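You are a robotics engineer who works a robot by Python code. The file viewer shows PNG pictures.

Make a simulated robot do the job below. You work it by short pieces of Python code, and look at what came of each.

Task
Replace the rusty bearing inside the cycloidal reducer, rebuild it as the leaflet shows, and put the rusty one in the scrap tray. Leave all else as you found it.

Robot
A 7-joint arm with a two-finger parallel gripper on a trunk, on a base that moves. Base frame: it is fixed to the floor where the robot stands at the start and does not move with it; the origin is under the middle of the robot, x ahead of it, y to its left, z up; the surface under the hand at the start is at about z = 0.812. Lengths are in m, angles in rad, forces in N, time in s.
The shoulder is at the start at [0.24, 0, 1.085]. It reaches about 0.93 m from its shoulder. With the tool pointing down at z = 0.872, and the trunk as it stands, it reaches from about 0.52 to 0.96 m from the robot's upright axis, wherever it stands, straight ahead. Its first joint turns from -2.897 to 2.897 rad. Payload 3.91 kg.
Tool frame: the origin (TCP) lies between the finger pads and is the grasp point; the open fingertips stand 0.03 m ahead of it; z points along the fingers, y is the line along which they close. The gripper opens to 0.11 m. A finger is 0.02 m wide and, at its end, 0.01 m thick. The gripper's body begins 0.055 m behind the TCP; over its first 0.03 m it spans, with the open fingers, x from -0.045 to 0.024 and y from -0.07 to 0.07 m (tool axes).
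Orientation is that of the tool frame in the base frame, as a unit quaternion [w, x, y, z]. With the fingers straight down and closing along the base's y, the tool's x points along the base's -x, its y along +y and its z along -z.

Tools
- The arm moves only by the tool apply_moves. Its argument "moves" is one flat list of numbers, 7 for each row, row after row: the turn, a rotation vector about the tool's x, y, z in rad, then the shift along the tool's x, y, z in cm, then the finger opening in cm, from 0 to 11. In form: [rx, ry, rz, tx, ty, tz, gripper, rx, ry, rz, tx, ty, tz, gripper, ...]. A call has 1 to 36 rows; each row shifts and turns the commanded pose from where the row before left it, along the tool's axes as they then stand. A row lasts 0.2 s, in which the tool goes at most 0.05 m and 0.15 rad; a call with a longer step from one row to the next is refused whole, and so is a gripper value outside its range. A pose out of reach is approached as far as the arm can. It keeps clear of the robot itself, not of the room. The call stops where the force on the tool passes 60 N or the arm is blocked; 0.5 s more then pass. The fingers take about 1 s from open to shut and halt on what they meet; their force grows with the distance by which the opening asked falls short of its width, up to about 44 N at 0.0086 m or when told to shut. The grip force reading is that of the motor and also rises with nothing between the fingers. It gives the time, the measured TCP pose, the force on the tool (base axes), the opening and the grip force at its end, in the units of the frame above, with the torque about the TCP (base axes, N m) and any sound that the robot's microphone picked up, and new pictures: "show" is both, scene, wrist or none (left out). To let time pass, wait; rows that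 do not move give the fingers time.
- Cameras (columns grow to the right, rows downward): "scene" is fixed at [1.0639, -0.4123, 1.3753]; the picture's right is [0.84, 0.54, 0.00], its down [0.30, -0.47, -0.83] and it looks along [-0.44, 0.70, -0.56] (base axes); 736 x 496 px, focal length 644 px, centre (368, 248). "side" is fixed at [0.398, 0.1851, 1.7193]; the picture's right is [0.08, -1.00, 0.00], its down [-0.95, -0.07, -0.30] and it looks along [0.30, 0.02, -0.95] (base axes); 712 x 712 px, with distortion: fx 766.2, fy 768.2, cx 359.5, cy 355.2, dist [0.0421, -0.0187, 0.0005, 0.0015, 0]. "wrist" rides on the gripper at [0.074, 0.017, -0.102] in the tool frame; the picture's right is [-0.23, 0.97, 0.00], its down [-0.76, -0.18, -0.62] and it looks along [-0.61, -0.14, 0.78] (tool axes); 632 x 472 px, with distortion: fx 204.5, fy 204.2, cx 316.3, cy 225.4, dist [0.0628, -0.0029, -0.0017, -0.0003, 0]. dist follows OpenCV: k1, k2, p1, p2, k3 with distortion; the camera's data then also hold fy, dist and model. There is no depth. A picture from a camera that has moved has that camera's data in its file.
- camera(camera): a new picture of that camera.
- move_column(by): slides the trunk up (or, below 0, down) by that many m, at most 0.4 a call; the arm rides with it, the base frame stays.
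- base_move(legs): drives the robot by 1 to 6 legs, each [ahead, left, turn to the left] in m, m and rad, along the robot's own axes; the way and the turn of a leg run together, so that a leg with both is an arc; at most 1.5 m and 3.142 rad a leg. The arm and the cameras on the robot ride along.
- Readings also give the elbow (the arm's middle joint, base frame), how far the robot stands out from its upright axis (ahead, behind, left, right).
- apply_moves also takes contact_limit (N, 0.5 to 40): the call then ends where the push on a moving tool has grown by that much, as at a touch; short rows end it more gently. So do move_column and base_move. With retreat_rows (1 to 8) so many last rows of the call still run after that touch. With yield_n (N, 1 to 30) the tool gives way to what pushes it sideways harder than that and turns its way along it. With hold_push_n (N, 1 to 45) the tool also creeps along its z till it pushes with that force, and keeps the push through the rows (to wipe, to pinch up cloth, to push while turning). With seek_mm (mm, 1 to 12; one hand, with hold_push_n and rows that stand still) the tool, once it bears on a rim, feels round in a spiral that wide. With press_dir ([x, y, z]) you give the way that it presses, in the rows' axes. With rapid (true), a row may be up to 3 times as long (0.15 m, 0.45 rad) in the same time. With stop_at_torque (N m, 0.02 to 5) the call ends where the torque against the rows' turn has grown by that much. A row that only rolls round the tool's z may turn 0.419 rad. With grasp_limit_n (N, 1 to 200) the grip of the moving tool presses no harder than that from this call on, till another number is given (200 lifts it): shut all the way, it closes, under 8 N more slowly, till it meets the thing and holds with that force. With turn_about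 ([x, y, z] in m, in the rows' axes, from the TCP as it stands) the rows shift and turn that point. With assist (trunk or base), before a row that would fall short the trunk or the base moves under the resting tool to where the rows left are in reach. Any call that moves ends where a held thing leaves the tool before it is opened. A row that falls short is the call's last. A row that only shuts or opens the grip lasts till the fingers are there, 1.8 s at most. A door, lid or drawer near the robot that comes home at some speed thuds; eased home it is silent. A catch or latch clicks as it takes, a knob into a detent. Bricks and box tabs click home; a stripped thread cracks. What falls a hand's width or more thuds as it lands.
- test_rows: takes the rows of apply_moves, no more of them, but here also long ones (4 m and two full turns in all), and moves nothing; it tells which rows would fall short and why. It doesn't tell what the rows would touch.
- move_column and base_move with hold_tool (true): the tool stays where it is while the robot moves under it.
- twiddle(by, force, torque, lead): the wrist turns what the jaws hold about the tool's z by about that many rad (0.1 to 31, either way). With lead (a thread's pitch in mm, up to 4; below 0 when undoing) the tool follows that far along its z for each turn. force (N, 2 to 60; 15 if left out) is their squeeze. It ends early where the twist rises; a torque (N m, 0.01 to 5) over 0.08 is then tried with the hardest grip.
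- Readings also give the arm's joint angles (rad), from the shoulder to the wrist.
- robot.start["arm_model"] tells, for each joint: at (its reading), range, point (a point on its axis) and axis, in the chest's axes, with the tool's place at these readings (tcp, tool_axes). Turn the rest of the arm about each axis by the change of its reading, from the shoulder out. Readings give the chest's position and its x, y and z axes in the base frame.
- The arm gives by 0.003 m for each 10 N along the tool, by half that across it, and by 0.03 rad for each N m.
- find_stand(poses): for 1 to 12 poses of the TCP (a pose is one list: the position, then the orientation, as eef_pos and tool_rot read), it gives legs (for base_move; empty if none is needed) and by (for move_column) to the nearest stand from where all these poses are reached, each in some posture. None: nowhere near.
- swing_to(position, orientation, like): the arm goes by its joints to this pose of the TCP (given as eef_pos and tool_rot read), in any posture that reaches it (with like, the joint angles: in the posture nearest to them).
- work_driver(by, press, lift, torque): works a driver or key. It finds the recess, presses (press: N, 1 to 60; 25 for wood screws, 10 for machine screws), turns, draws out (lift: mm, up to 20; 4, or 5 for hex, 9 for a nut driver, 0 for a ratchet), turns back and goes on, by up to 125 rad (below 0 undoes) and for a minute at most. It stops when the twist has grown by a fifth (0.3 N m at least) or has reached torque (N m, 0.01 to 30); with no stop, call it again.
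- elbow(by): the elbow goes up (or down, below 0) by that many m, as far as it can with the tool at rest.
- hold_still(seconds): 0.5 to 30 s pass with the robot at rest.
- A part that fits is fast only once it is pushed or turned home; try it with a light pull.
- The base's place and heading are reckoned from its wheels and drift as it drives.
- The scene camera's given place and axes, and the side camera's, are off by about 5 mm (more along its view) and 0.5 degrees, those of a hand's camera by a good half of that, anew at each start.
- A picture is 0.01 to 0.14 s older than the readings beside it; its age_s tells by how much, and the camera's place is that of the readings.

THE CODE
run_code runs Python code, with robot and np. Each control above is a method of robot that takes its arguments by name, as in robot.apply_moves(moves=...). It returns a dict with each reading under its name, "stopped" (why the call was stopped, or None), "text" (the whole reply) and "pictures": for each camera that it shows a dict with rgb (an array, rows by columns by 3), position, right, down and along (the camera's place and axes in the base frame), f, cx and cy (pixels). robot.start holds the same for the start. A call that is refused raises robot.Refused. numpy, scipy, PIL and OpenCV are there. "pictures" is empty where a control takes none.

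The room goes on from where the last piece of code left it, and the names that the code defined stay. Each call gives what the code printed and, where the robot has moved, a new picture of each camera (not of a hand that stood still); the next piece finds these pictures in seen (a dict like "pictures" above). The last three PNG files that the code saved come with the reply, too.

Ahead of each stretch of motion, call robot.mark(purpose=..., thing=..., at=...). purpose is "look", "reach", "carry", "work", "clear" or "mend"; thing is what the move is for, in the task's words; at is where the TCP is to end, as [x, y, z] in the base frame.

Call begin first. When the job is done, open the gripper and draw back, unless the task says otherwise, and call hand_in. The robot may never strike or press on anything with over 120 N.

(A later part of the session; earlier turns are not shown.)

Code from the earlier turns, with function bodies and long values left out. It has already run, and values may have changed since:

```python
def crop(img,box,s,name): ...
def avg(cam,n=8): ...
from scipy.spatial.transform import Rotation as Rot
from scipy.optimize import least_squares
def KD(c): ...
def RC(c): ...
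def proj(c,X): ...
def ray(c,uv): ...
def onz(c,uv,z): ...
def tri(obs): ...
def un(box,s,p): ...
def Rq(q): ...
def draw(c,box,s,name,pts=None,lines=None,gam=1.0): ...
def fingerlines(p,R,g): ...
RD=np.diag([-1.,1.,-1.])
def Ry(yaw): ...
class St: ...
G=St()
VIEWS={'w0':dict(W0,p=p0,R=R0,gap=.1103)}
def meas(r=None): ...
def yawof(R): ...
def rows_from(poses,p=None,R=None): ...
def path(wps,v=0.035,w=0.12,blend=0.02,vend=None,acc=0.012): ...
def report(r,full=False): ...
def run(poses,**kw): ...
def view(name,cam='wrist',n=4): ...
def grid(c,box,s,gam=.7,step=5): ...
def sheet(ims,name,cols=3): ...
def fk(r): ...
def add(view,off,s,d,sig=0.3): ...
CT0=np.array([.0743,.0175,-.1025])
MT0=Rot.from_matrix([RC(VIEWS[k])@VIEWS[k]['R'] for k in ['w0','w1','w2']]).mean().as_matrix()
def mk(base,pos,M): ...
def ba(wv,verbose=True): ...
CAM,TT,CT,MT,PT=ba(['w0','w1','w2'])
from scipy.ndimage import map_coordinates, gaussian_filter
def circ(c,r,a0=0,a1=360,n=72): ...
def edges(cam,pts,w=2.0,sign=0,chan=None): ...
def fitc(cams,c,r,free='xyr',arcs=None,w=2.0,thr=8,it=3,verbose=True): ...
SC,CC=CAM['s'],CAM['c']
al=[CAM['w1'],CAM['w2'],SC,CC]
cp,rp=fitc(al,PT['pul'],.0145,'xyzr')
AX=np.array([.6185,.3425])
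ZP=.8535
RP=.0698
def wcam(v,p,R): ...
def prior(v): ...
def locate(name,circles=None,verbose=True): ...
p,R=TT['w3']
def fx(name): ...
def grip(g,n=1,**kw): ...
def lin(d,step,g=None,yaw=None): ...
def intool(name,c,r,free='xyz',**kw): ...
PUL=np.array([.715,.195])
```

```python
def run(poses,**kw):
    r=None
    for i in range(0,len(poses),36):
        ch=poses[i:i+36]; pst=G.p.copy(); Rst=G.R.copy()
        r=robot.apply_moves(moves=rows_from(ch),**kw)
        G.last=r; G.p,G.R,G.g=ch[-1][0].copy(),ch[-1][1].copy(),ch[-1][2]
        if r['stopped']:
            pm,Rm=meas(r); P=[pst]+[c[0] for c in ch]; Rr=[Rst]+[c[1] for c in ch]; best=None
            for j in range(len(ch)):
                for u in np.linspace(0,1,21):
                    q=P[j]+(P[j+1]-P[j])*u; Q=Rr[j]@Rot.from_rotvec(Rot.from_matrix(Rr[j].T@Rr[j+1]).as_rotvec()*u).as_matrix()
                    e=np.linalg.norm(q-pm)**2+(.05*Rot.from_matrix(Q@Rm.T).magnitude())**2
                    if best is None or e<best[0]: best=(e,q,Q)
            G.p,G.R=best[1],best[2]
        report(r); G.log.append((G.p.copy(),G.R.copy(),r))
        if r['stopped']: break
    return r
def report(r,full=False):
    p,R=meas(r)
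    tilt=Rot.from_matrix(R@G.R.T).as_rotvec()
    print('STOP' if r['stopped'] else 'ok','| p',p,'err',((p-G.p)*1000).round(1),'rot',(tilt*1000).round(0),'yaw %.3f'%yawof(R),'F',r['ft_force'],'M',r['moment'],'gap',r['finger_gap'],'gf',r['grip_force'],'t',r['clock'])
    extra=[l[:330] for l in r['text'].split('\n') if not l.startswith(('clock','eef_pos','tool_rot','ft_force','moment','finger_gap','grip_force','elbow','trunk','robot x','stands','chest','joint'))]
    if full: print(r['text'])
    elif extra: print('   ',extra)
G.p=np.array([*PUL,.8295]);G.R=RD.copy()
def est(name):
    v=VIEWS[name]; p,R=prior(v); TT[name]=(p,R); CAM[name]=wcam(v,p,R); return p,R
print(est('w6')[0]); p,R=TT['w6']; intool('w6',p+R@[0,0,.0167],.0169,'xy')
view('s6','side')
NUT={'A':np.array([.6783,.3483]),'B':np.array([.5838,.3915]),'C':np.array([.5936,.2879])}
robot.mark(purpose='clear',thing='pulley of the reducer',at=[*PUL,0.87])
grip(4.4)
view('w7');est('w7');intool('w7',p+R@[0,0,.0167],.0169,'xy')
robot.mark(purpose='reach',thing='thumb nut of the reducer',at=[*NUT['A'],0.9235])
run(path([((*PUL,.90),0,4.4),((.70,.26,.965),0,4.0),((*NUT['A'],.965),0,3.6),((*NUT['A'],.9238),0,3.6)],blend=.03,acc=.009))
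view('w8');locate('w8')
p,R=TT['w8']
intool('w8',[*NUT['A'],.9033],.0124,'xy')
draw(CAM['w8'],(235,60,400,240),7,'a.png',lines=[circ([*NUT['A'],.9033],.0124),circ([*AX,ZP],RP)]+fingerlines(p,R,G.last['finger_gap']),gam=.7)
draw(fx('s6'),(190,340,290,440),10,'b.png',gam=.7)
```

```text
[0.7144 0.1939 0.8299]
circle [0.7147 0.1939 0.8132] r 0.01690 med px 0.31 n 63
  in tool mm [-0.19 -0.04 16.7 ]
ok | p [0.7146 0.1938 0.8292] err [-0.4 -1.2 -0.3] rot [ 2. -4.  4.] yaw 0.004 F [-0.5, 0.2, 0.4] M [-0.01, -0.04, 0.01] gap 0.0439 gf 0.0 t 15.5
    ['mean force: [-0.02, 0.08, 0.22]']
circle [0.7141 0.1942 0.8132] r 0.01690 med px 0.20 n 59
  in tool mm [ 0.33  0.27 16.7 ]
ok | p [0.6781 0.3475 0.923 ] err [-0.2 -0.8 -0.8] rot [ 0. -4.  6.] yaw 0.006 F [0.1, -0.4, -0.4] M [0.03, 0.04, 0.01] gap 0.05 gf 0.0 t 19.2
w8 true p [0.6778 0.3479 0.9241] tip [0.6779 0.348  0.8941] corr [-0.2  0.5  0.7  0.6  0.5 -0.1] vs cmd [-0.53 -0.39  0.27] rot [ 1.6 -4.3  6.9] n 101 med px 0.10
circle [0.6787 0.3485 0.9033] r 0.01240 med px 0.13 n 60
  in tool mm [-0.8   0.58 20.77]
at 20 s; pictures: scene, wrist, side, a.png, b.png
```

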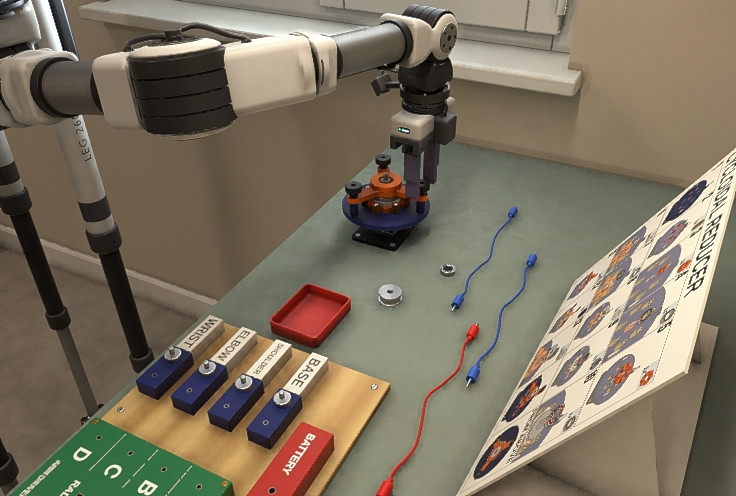

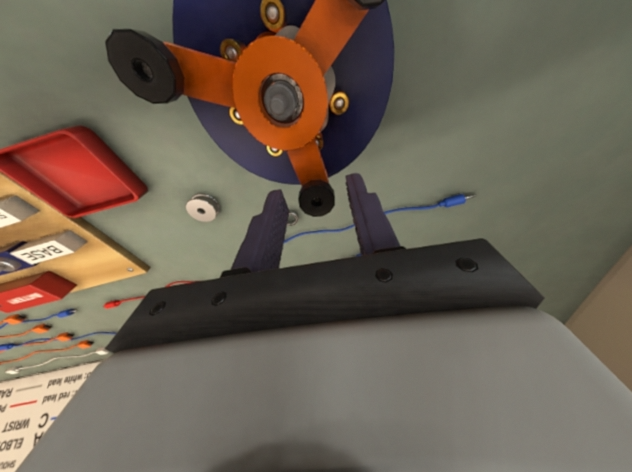

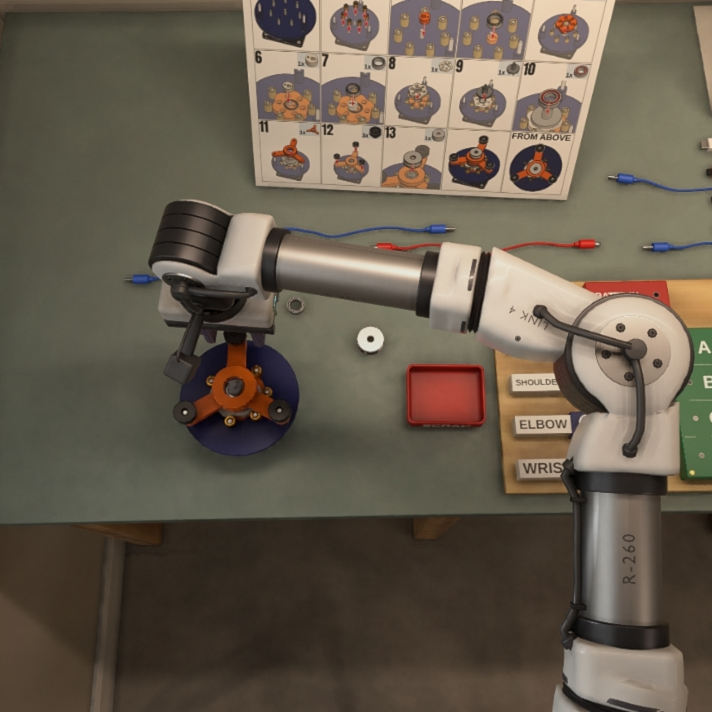

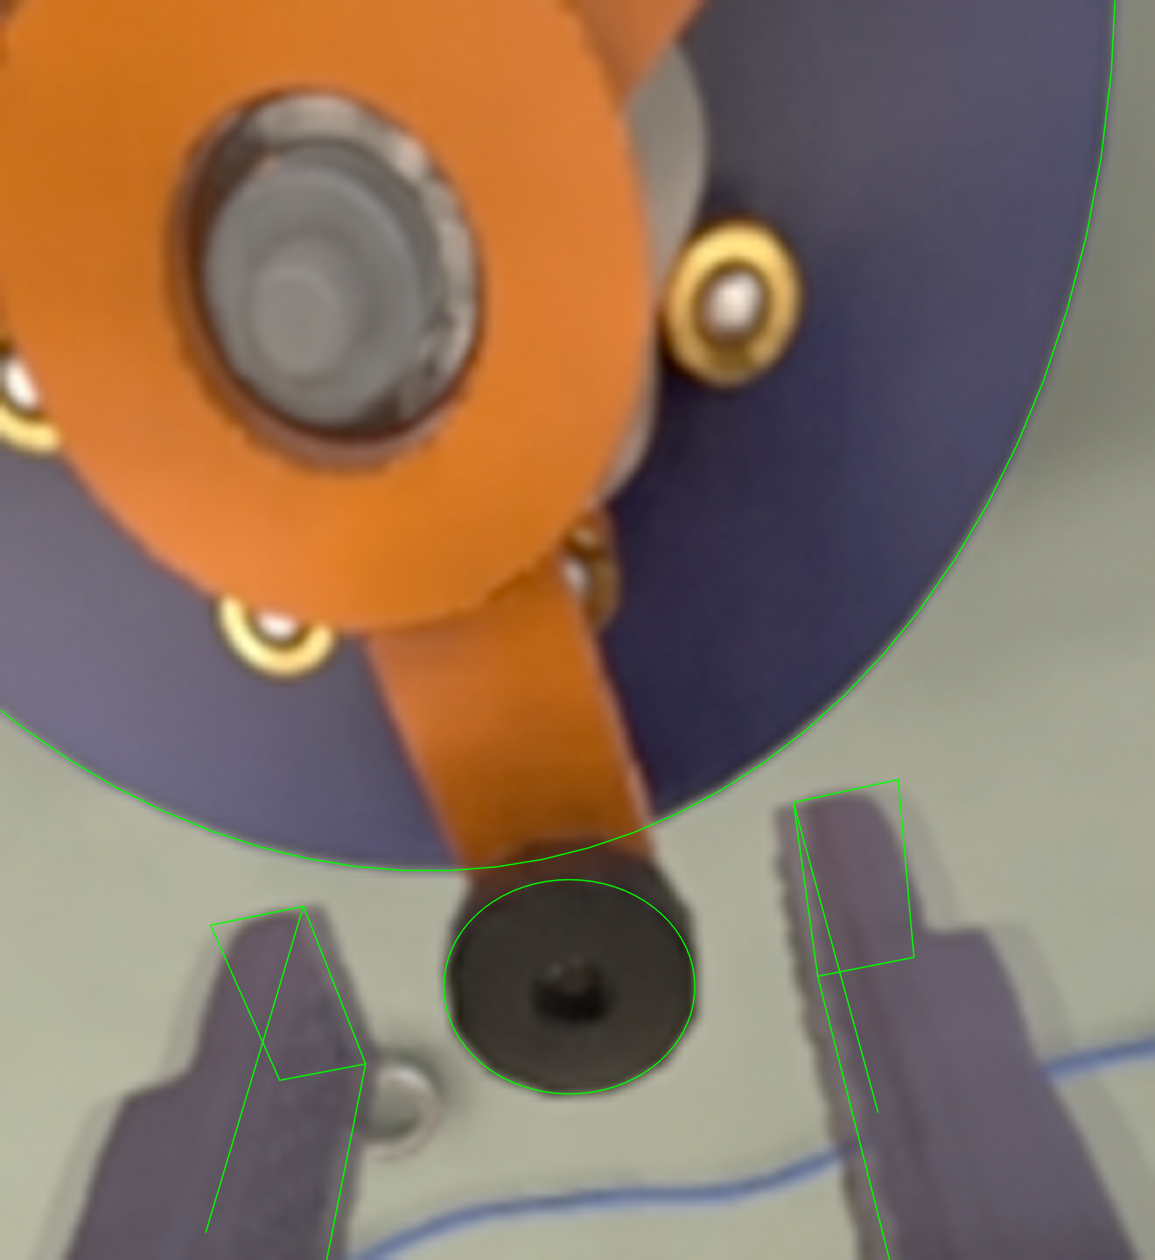

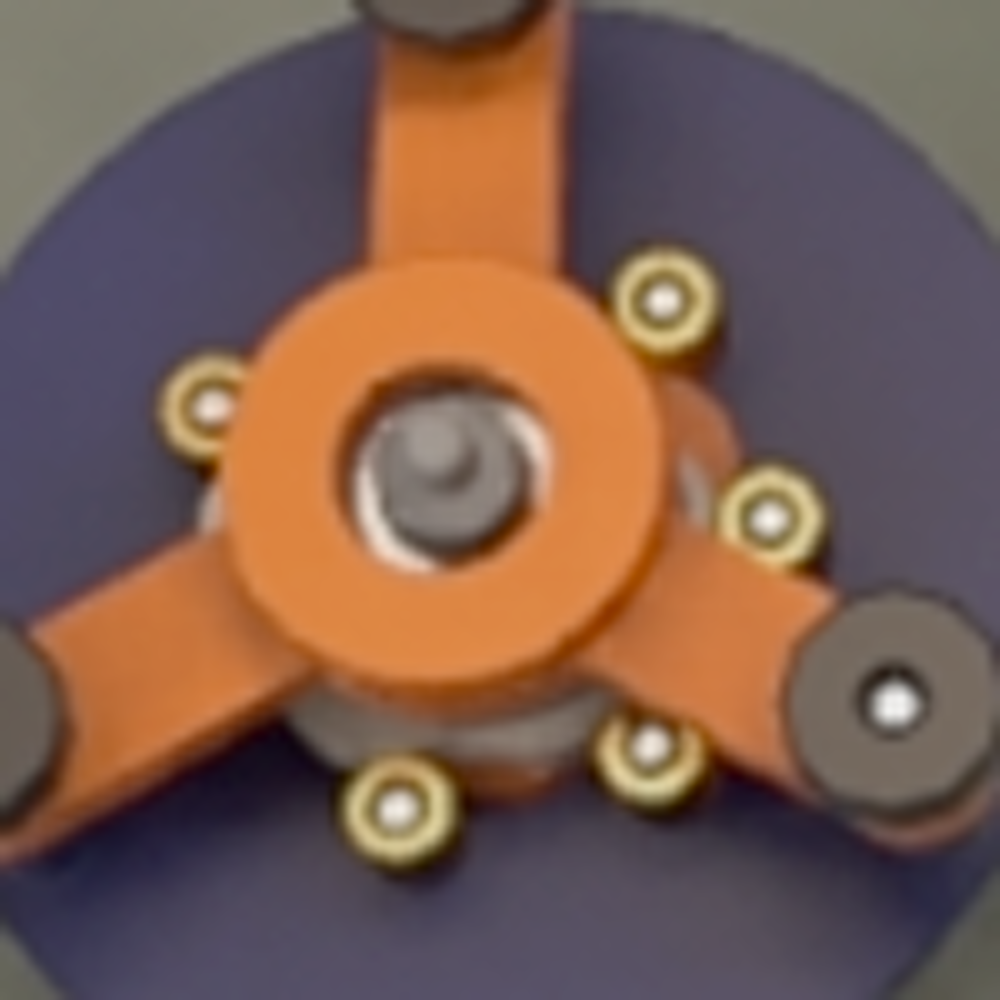

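```python
_path0=path
def path(wps,**kw):
    # the opening changes in single steps, at the start of the leg that asks for it
    g0=G.g; ps=_path0(wps,**kw); keys=[g0]
    for w in wps: keys.append(keys[-1] if w[2] is None else w[2])
    out=[];k=0
    for p,R,g in ps:
        while k<len(keys)-1 and (keys[k+1]==keys[k] or (abs(g-keys[k])>1e-6 and (g-keys[k])*(keys[k+1]-keys[k])>0)):
            k+=1
            if keys[k]!=keys[k-1] and abs(g-keys[k])>1e-6 and (g-keys[k])*(keys[k]-keys[k-1])<0: break
        out.append((p,R,keys[k]))
    out[-1]=(out[-1][0],out[-1][1],keys[-1])
    return out
print([round(x[2],2) for x in path([(G.p+[0,0,.05],0,None),(G.p+[0,.1,.05],0,5),(G.p+[0,.1,0],0,None),(G.p+[0,.2,0],0,3)])])
robot.mark(purpose='work',thing='thumb nut of the reducer',at=[*NUT['A'],0.93])
run([(G.p+[.0006,.0005,0],G.R,3.2)]*2)
r=robot.twiddle(by=-6.3,force=20,torque=0.6,lead=-1.0); G.last=r; print(r['text'])
view('w9');view('c9','scene')
```

```text
[np.float64(3.6), np.float64(3.6), 5, 3, 3, 3, 3, 3, 3, 3, 3, 3]
ok | p [0.6779 0.3484 0.923 ] err [-1.  -0.4 -0.8] rot [ 0. -4.  6.] yaw 0.006 F [-0.2, -0.4, 0.5] M [0.03, 0.04, 0.01] gap 0.0326 gf 0.1 t 20.2
clock: 51.3
eef_pos: [0.6777, 0.3485, 0.9234]
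tool_rot: [0.0, -0.007, 1.0, 0.001]
ft_force: [0.1, 0.4, -0.3]
mean force: [0.02, 0.01, 0.17]
moment: [-0.03, 0.03, 0.02]
finger_gap: 0.039
grip_force: 0.1
joint angles: [0.112, 1.74, -1.628, 1.562, -1.401, 1.513, -1.716]
elbow: [0.5957, -0.0023, 1.1422]
trunk travel left (down, up): [-0.6, 0.083]
robot x, y, heading: [0.0012, -0.0026, 0.001]
stands out: [0.723, 0.34, 0.405, 0.34]
chest position: [0.1404, -0.0015, 1.0846]
chest axes: [[1.0, 0.0, 0.0], [0.0, 1.0, 0.0], [0.0, 0.0, 1.0]]
fingers rolled: -6.301
strokes: 3
at 51 s; pictures: scene, wrist, side
```

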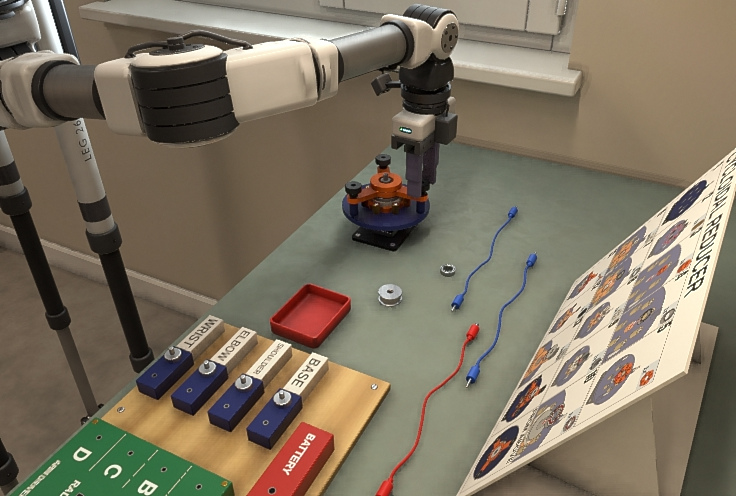

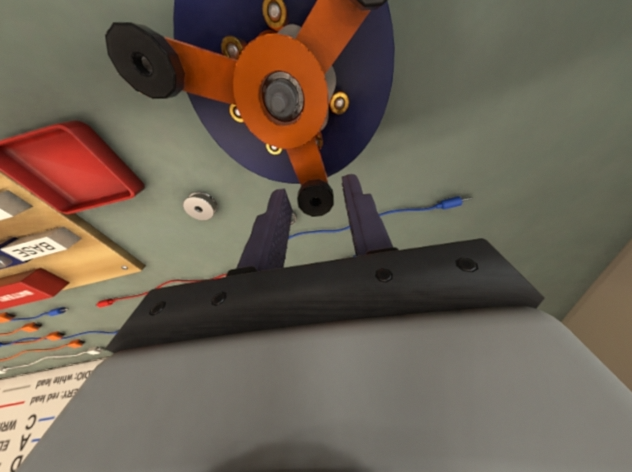

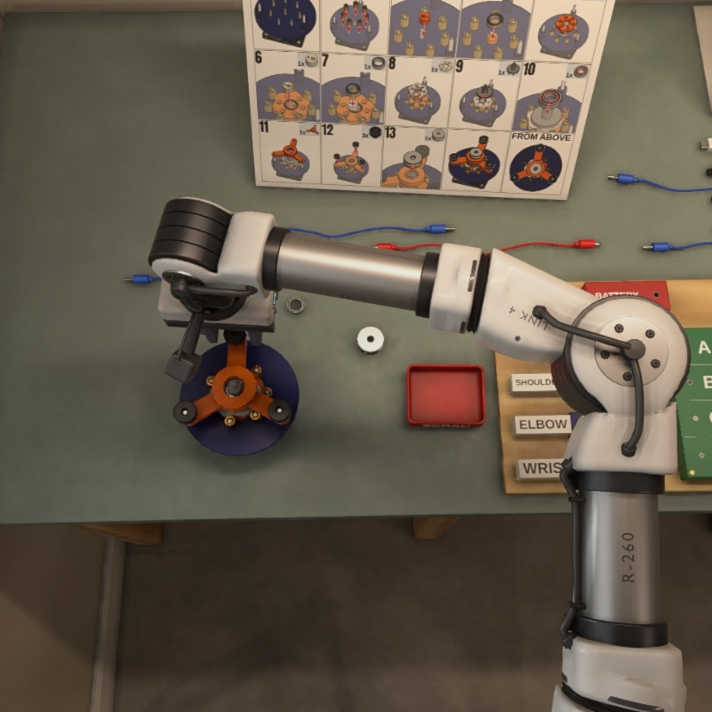

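```python
def path(wps,v=0.035,w=0.12,blend=0.02,acc=0.010):
    g0=G.g; keys=[g0]
    for q in wps: keys.append(keys[-1] if q[2] is None else q[2])
    G.g=0; ps=_path0([(q[0],q[1],i+1) for i,q in enumerate(wps)],v=v,w=w,blend=blend,acc=acc); G.g=g0
    return [(p,R,keys[min(len(wps),int(np.floor(g-1e-9))+1)]) for p,R,g in ps]
print([round(x[2],2) for x in path([(G.p+[0,0,.05],0,None),(G.p+[0,.1,.05],0,5),(G.p+[0,.1,0],0,None),(G.p+[0,.2,0],0,3)])])
locate('w9')
for n in ['w8','w9']:
    fitc([CAM[n]],[.6785,.3484,.904],.0124,'yz',arcs=[[(-100,100)]])
    fitc([CAM[n]],[.6785,.3484,.904],.0124,'yzr',arcs=[[(-100,100)]])
sheet([draw(CAM[n],(285,160,345,230),11,None,gam=.45) for n in ['w8','w9']],'a.png',2)
sheet([draw(c,(400,165,445,215),14,None,gam=.6) for c in [CC,fx('c9')]],'b.png',2)
```

```text
[3.2, 3.2, 3.2, 5, 5, 5, 5, 3, 3, 3, 3, 3]
w9 true p [0.6784 0.348  0.9246] tip [0.6784 0.3482 0.8946] corr [ 1.1 -0.7  0.4  0.1 -0.   0.2] vs cmd [-0.49 -0.75  0.84] rot [ 3.7 -0.4 15.5] n 99 med px 0.11
circle [0.6785 0.3486 0.9036] r 0.01240 med px 0.10 n 40
circle [0.6785 0.3486 0.9035] r 0.01244 med px 0.11 n 40
circle [0.6785 0.3481 0.9045] r 0.01240 med px 0.10 n 40
circle [0.6785 0.3481 0.9045] r 0.01243 med px 0.10 n 40
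at 51 s; pictures: a.png, b.png
```

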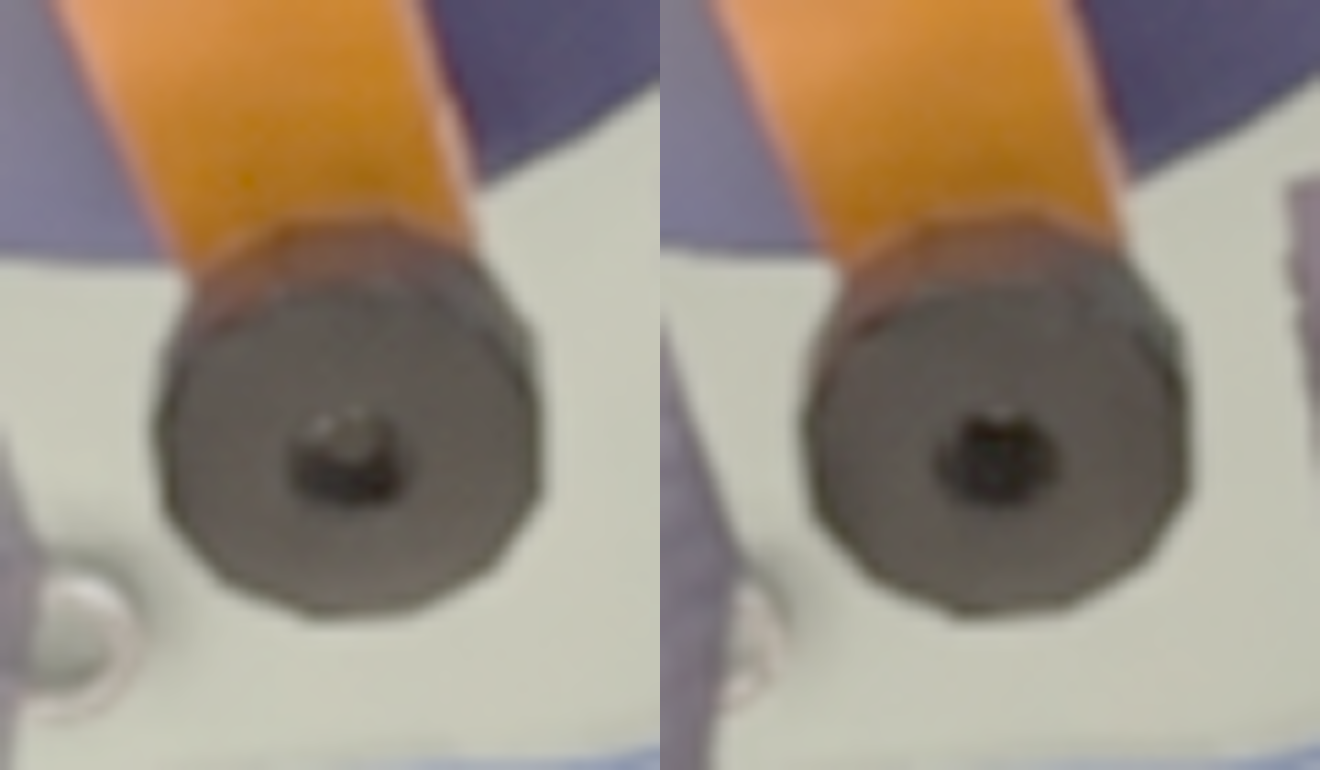

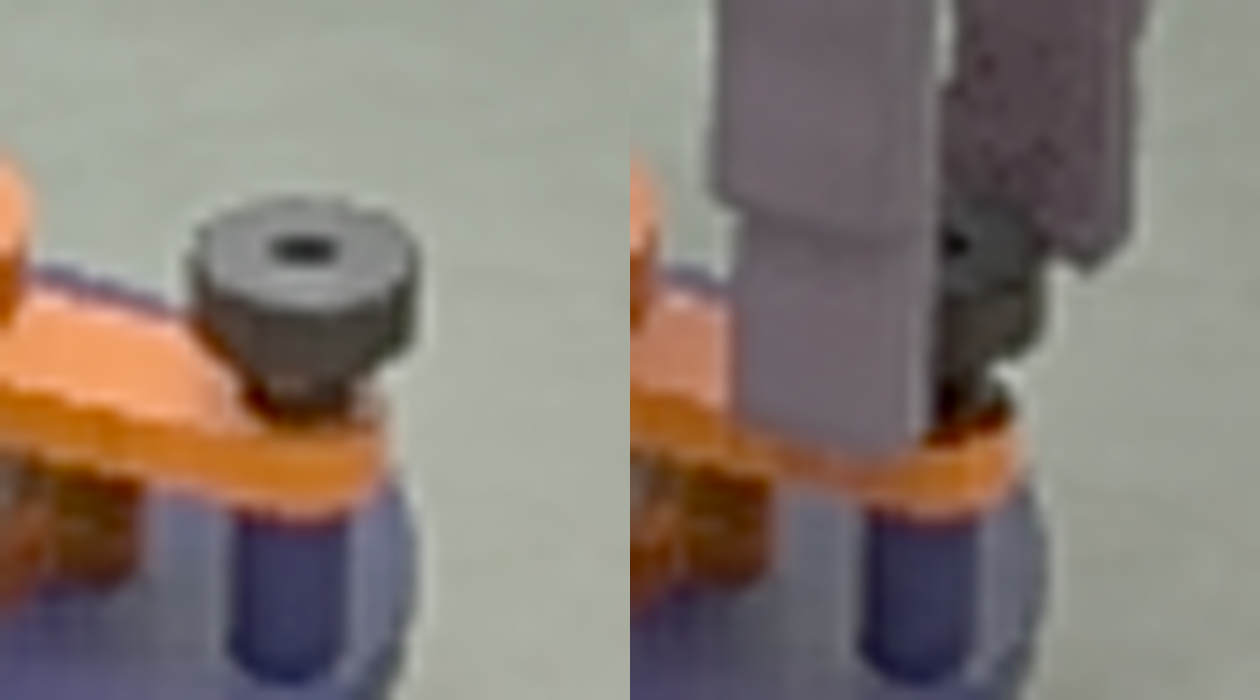

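```python
import time
t0=time.time()
r=robot.twiddle(by=-31,force=20,lead=-1.0); G.last=r; print(r['text']); print(time.time()-t0)
view('w10');view('c10','scene');locate('w10')
sheet([draw(CAM['w10'],(285,160,345,230),11,None,gam=.45),draw(fx('c10'),(400,155,445,215),13,None,gam=.6)],'a.png',2)
```

```text
clock: 106.6
eef_pos: [0.6773, 0.3482, 0.9306]
tool_rot: [-0.004, -0.433, 0.902, 0.0]
ft_force: [-0.5, 0.6, -0.4]
moment: [-0.01, -0.03, -0.03]
finger_gap: 0.0248
grip_force: 17.0
joint angles: [0.108, 1.7, -1.574, 1.55, -1.435, 1.574, -2.595]
elbow: [0.6, -0.0031, 1.1296]
trunk travel left (down, up): [-0.6, 0.083]
robot x, y, heading: [0.0012, -0.0026, 0.001]
stands out: [0.738, 0.34, 0.403, 0.34]
chest position: [0.1404, -0.0015, 1.0846]
chest axes: [[1.0, 0.0, 0.0], [0.0, 1.0, 0.0], [0.0, 0.0, 1.0]]
fingers rolled: -13.439
strokes: 5
stopped: it has come off its thread and is still held
63.76038455963135
w10 true p [0.6783 0.3485 0.9309] tip [0.6781 0.3484 0.9009] corr [ 0.5  0.2 -0.5  0.3 -0.6 -0. ] vs cmd [-0.61 -0.34  7.07] rot [  0.4   7.1 896.3] n 103 med px 0.10
at 107 s; pictures: scene, wrist, side, a.png
```

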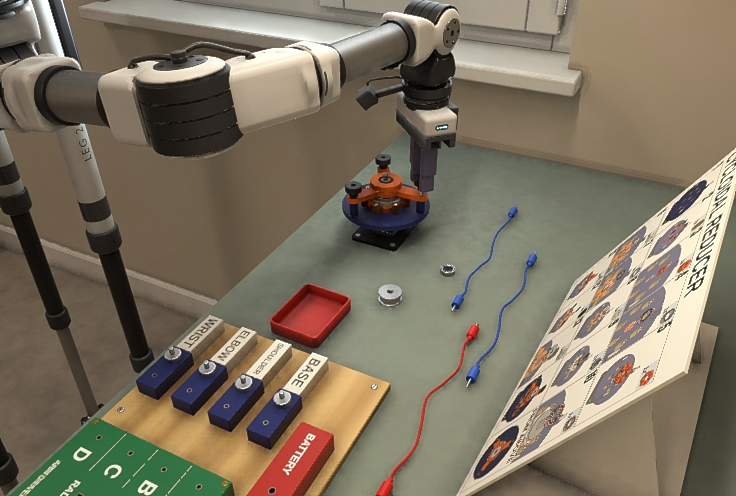

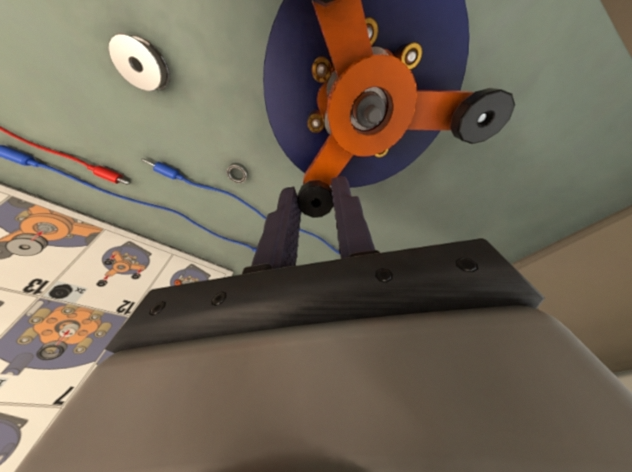

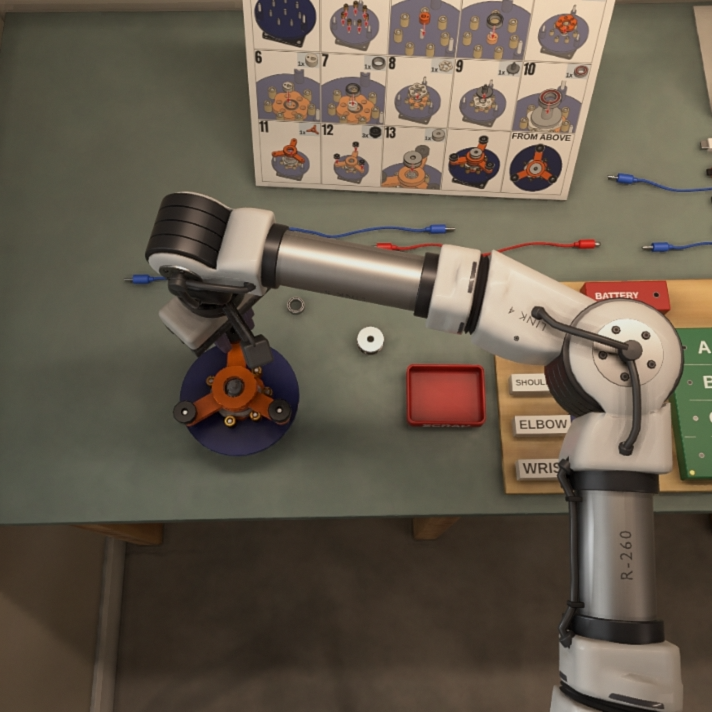

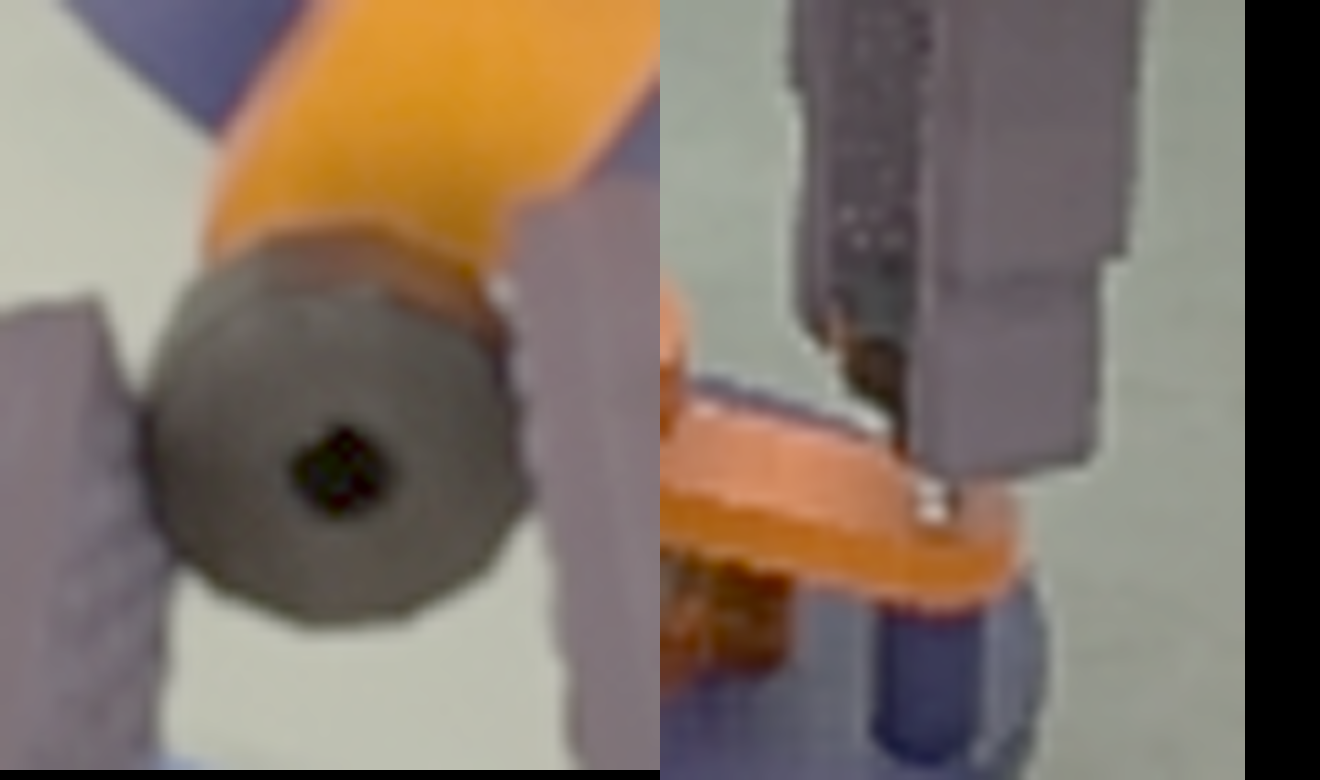

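```python
def sync(name,yaw=None):
    p,R=TT[name]; G.p=p.copy(); G.R=Ry(yawof(R) if yaw is None else yaw)
sync('w10'); G.g=0
p,R=TT['w10']; intool('w10',p+R@[0,0,.020],.0124,'xyz',arcs=[[(-50,150)]])
SPOT={'A':np.array([.655,.200]),'B':np.array([.600,.195]),'C':np.array([.545,.195])}
robot.mark(purpose='carry',thing='thumb nut of the reducer',at=[*SPOT['A'],0.836])
run(lin([0,0,.014],.0035),grasp_limit_n=20,contact_limit=10)
if not G.last['stopped']:
    run(path([((.6783,.3485,.962),None,None),((.668,.25,.955),0.3,None),((*SPOT['A'],.90),0,None),((*SPOT['A'],.8425),0,None)],blend=.03))
    run(lin([0,0,-.012],.0012),contact_limit=2.5)
view('w11');est('w11');view('c11','scene');view('s11','side')
sheet([draw(CAM['w11'],(285,160,345,230),11,None,gam=.45),draw(fx('c11'),(330,250,400,310),11,None,gam=.6)],'a.png',2)
```

```text
circle [0.6782 0.3484 0.912 ] r 0.01240 med px 0.13 n 40
  in tool mm [ 0.02 -0.06 18.9 ]
ok | p [0.6789 0.3477 0.9462] err [ 0.6 -0.8  1.3] rot [-5.  6. -0.] yaw 0.896 F [-0.8, -0.8, -0.2] M [0.0, 0.0, 0.01] gap 0.0248 gf 17.3 t 107.8
ok | p [0.6539 0.1999 0.8435] err [-1.1 -0.1  1. ] rot [2. 8. 2.] yaw 0.002 F [0.8, -0.7, -0.1] M [0.03, -0.01, 0.0] gap 0.0248 gf 16.9 t 110.9
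STOP | p [0.655  0.2    0.8371] err [0. 0. 0.] rot [2. 8. 2.] yaw 0.002 F [-0.3, -0.3, 0.2] M [0.0, -0.04, -0.02] gap 0.0248 gf 17.2 t 113.0
    ["stopped in row 8: the force on the tool changed by as much as was asked; the commanded pose now lies on the row's line, as far along as the tool got"]
at 113 s; pictures: scene, wrist, side, a.png
```

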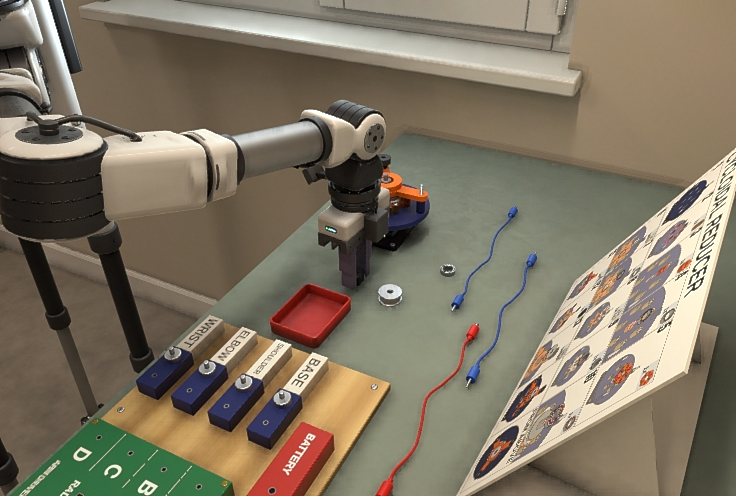

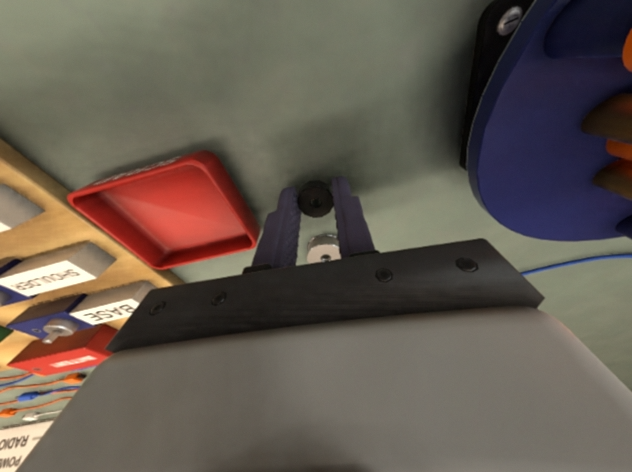

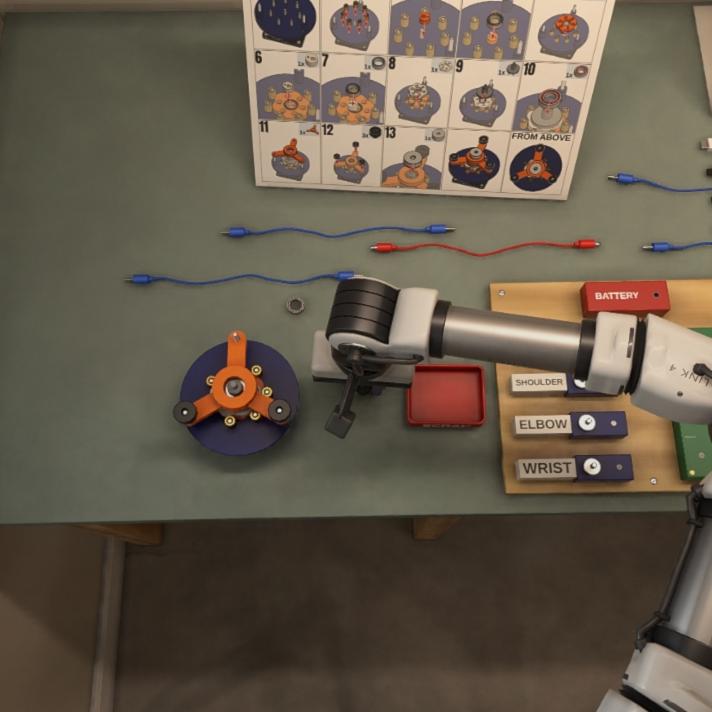

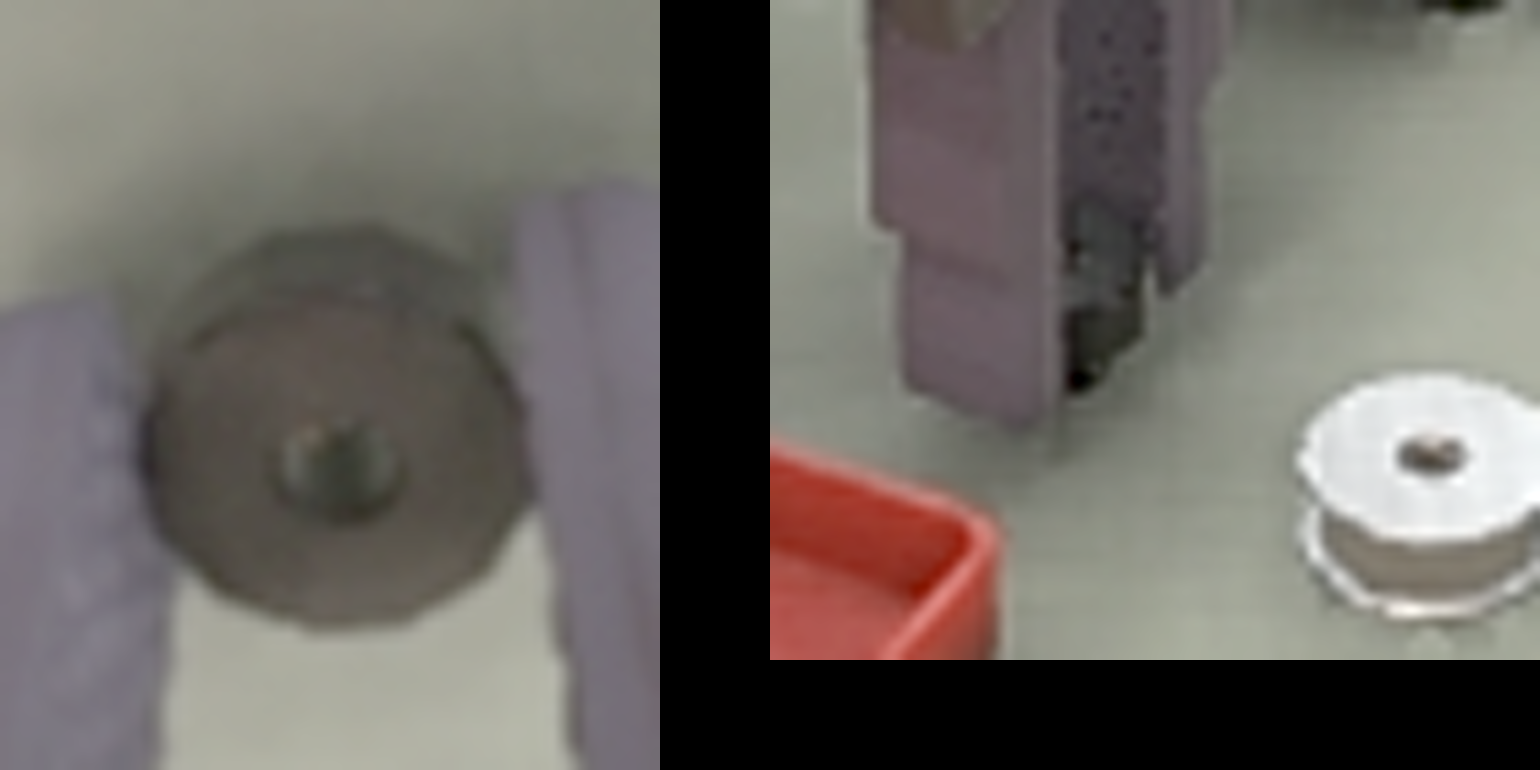

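```python
robot.mark(purpose='clear',thing='thumb nut of the reducer',at=[*SPOT['A'],0.88])
grip(3.6)
view('w12');est('w12');p,R=TT['w12'];intool('w12',p+R@[0,0,.019],.0124,'xy',arcs=[[(-100,100)]])
robot.mark(purpose='reach',thing='thumb nut of the reducer',at=[*NUT['B'],0.9238])
run(path([((*SPOT['A'],.93),0,None),((.635,.25,.965),0,None),((*NUT['B'],.965),0,None),((*NUT['B'],.9238),0,None)],blend=.03,acc=.009))
view('w13');locate('w13')
p,R=TT['w13']
intool('w13',[*NUT['B'],.9035],.0124,'xy',arcs=[[(-100,100)]])
draw(CAM['w13'],(175,100,400,280),6,'a.png',lines=[circ([*NUT['B'],.9035],.0124),circ([*AX,ZP],RP)]+fingerlines(p,R,G.last['finger_gap']),gam=.7)
```

```text
ok | p [0.655  0.2    0.8371] err [0. 0. 0.] rot [2. 8. 2.] yaw 0.002 F [0.2, 0.0, -0.3] M [-0.01, -0.01, -0.03] gap 0.0359 gf 0.0 t 113.8
    ['mean force: [-0.2, -0.44, -0.16]']
circle [0.6549 0.2001 0.8181] r 0.01240 med px 0.15 n 40
  in tool mm [-0.09  0.09 19.  ]
ok | p [0.5851 0.3928 0.9221] err [ 1.3  1.3 -1.7] rot [-4.  8.  0.] yaw -0.000 F [0.4, -0.5, -0.2] M [0.01, -0.02, -0.03] gap 0.0359 gf 0.1 t 116.9
w13 true p [0.5848 0.3919 0.9237] tip [0.5846 0.3918 0.8937] corr [ 0.7 -1.3  0.8  0.8  0.3  0. ] vs cmd [ 1.04  0.36 -0.12] rot [-2.1  8.8  1.1] n 80 med px 0.11
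circle [0.5849 0.3912 0.9035] r 0.01240 med px 0.25 n 40
  in tool mm [-0.21 -0.65 20.18]
at 117 s; pictures: scene, wrist, side, a.png
```

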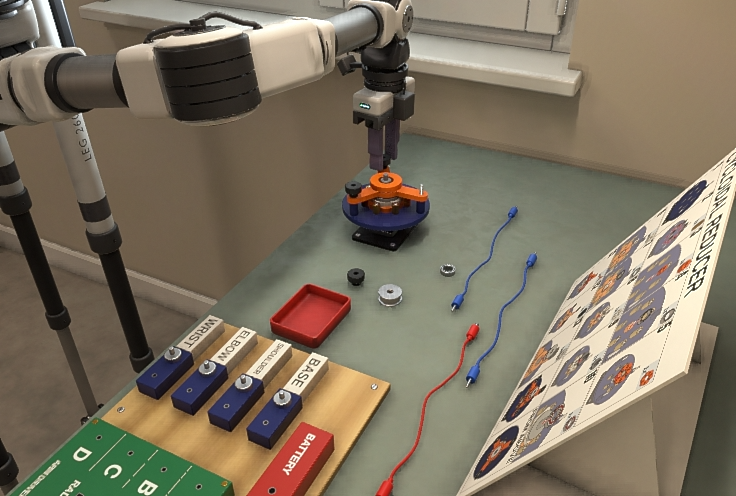

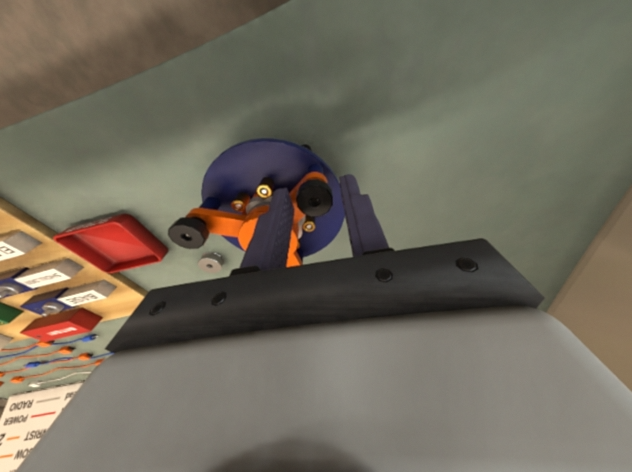

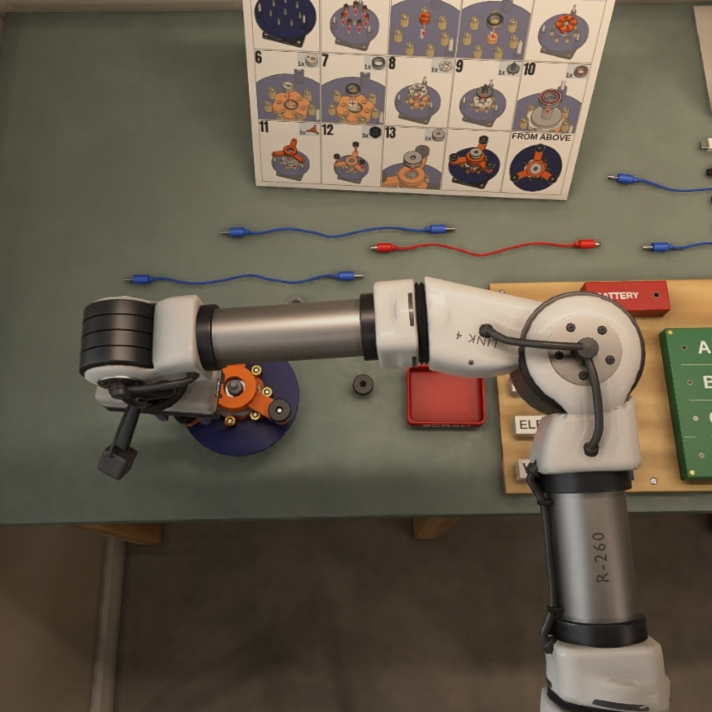

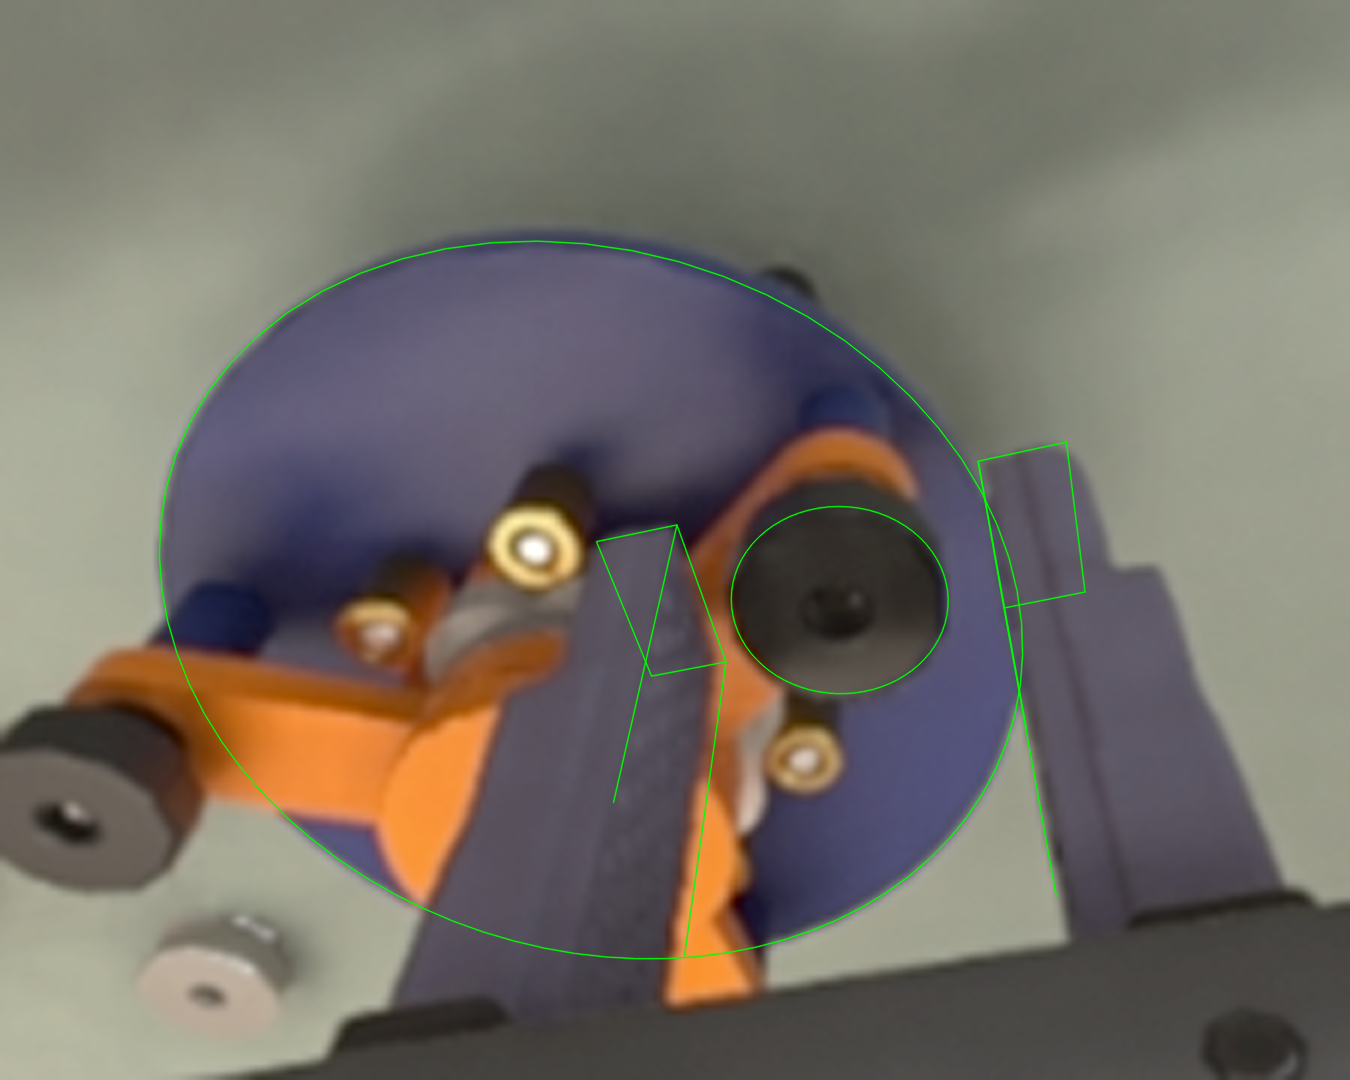

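```python
fitc([CC],[*AX,.846],RP,'z',arcs=[[(-120,0)]],w=2)
fitc([CC],[*AX,.8535],RP,'z',arcs=[[(-120,0)]],w=1.5)
robot.mark(purpose='work',thing='thumb nut of the reducer',at=[*NUT['B'],0.931])
r=robot.twiddle(by=-31,force=20,torque=0.6,lead=-1.0); G.last=r; report(r)
view('w14');view('c14','scene');est('w14')
sheet([draw(CAM['w14'],(285,160,345,230),11,None,gam=.45),draw(fx('c14'),(360,125,410,185),13,None,gam=.6)],'a.png',2)
```

```text
circle [0.6185 0.3425 0.8446] r 0.06980 med px 0.31 n 23
circle [0.6185 0.3425 0.8525] r 0.06980 med px 0.10 n 23
ok | p [0.5829 0.3926 0.9257] err [-0.9  1.1  1.9] rot [ -15.   -2. 1220.] yaw 1.220 F [-0.3, 0.5, 1.2] M [-0.03, 0.01, 0.04] gap 0.04 gf 0.1 t 187.2
    ['mean force: [0.07, -0.19, 0.0]', 'fingers rolled: -16.93', 'strokes: 6']
at 187 s; pictures: scene, wrist, side, a.png
```

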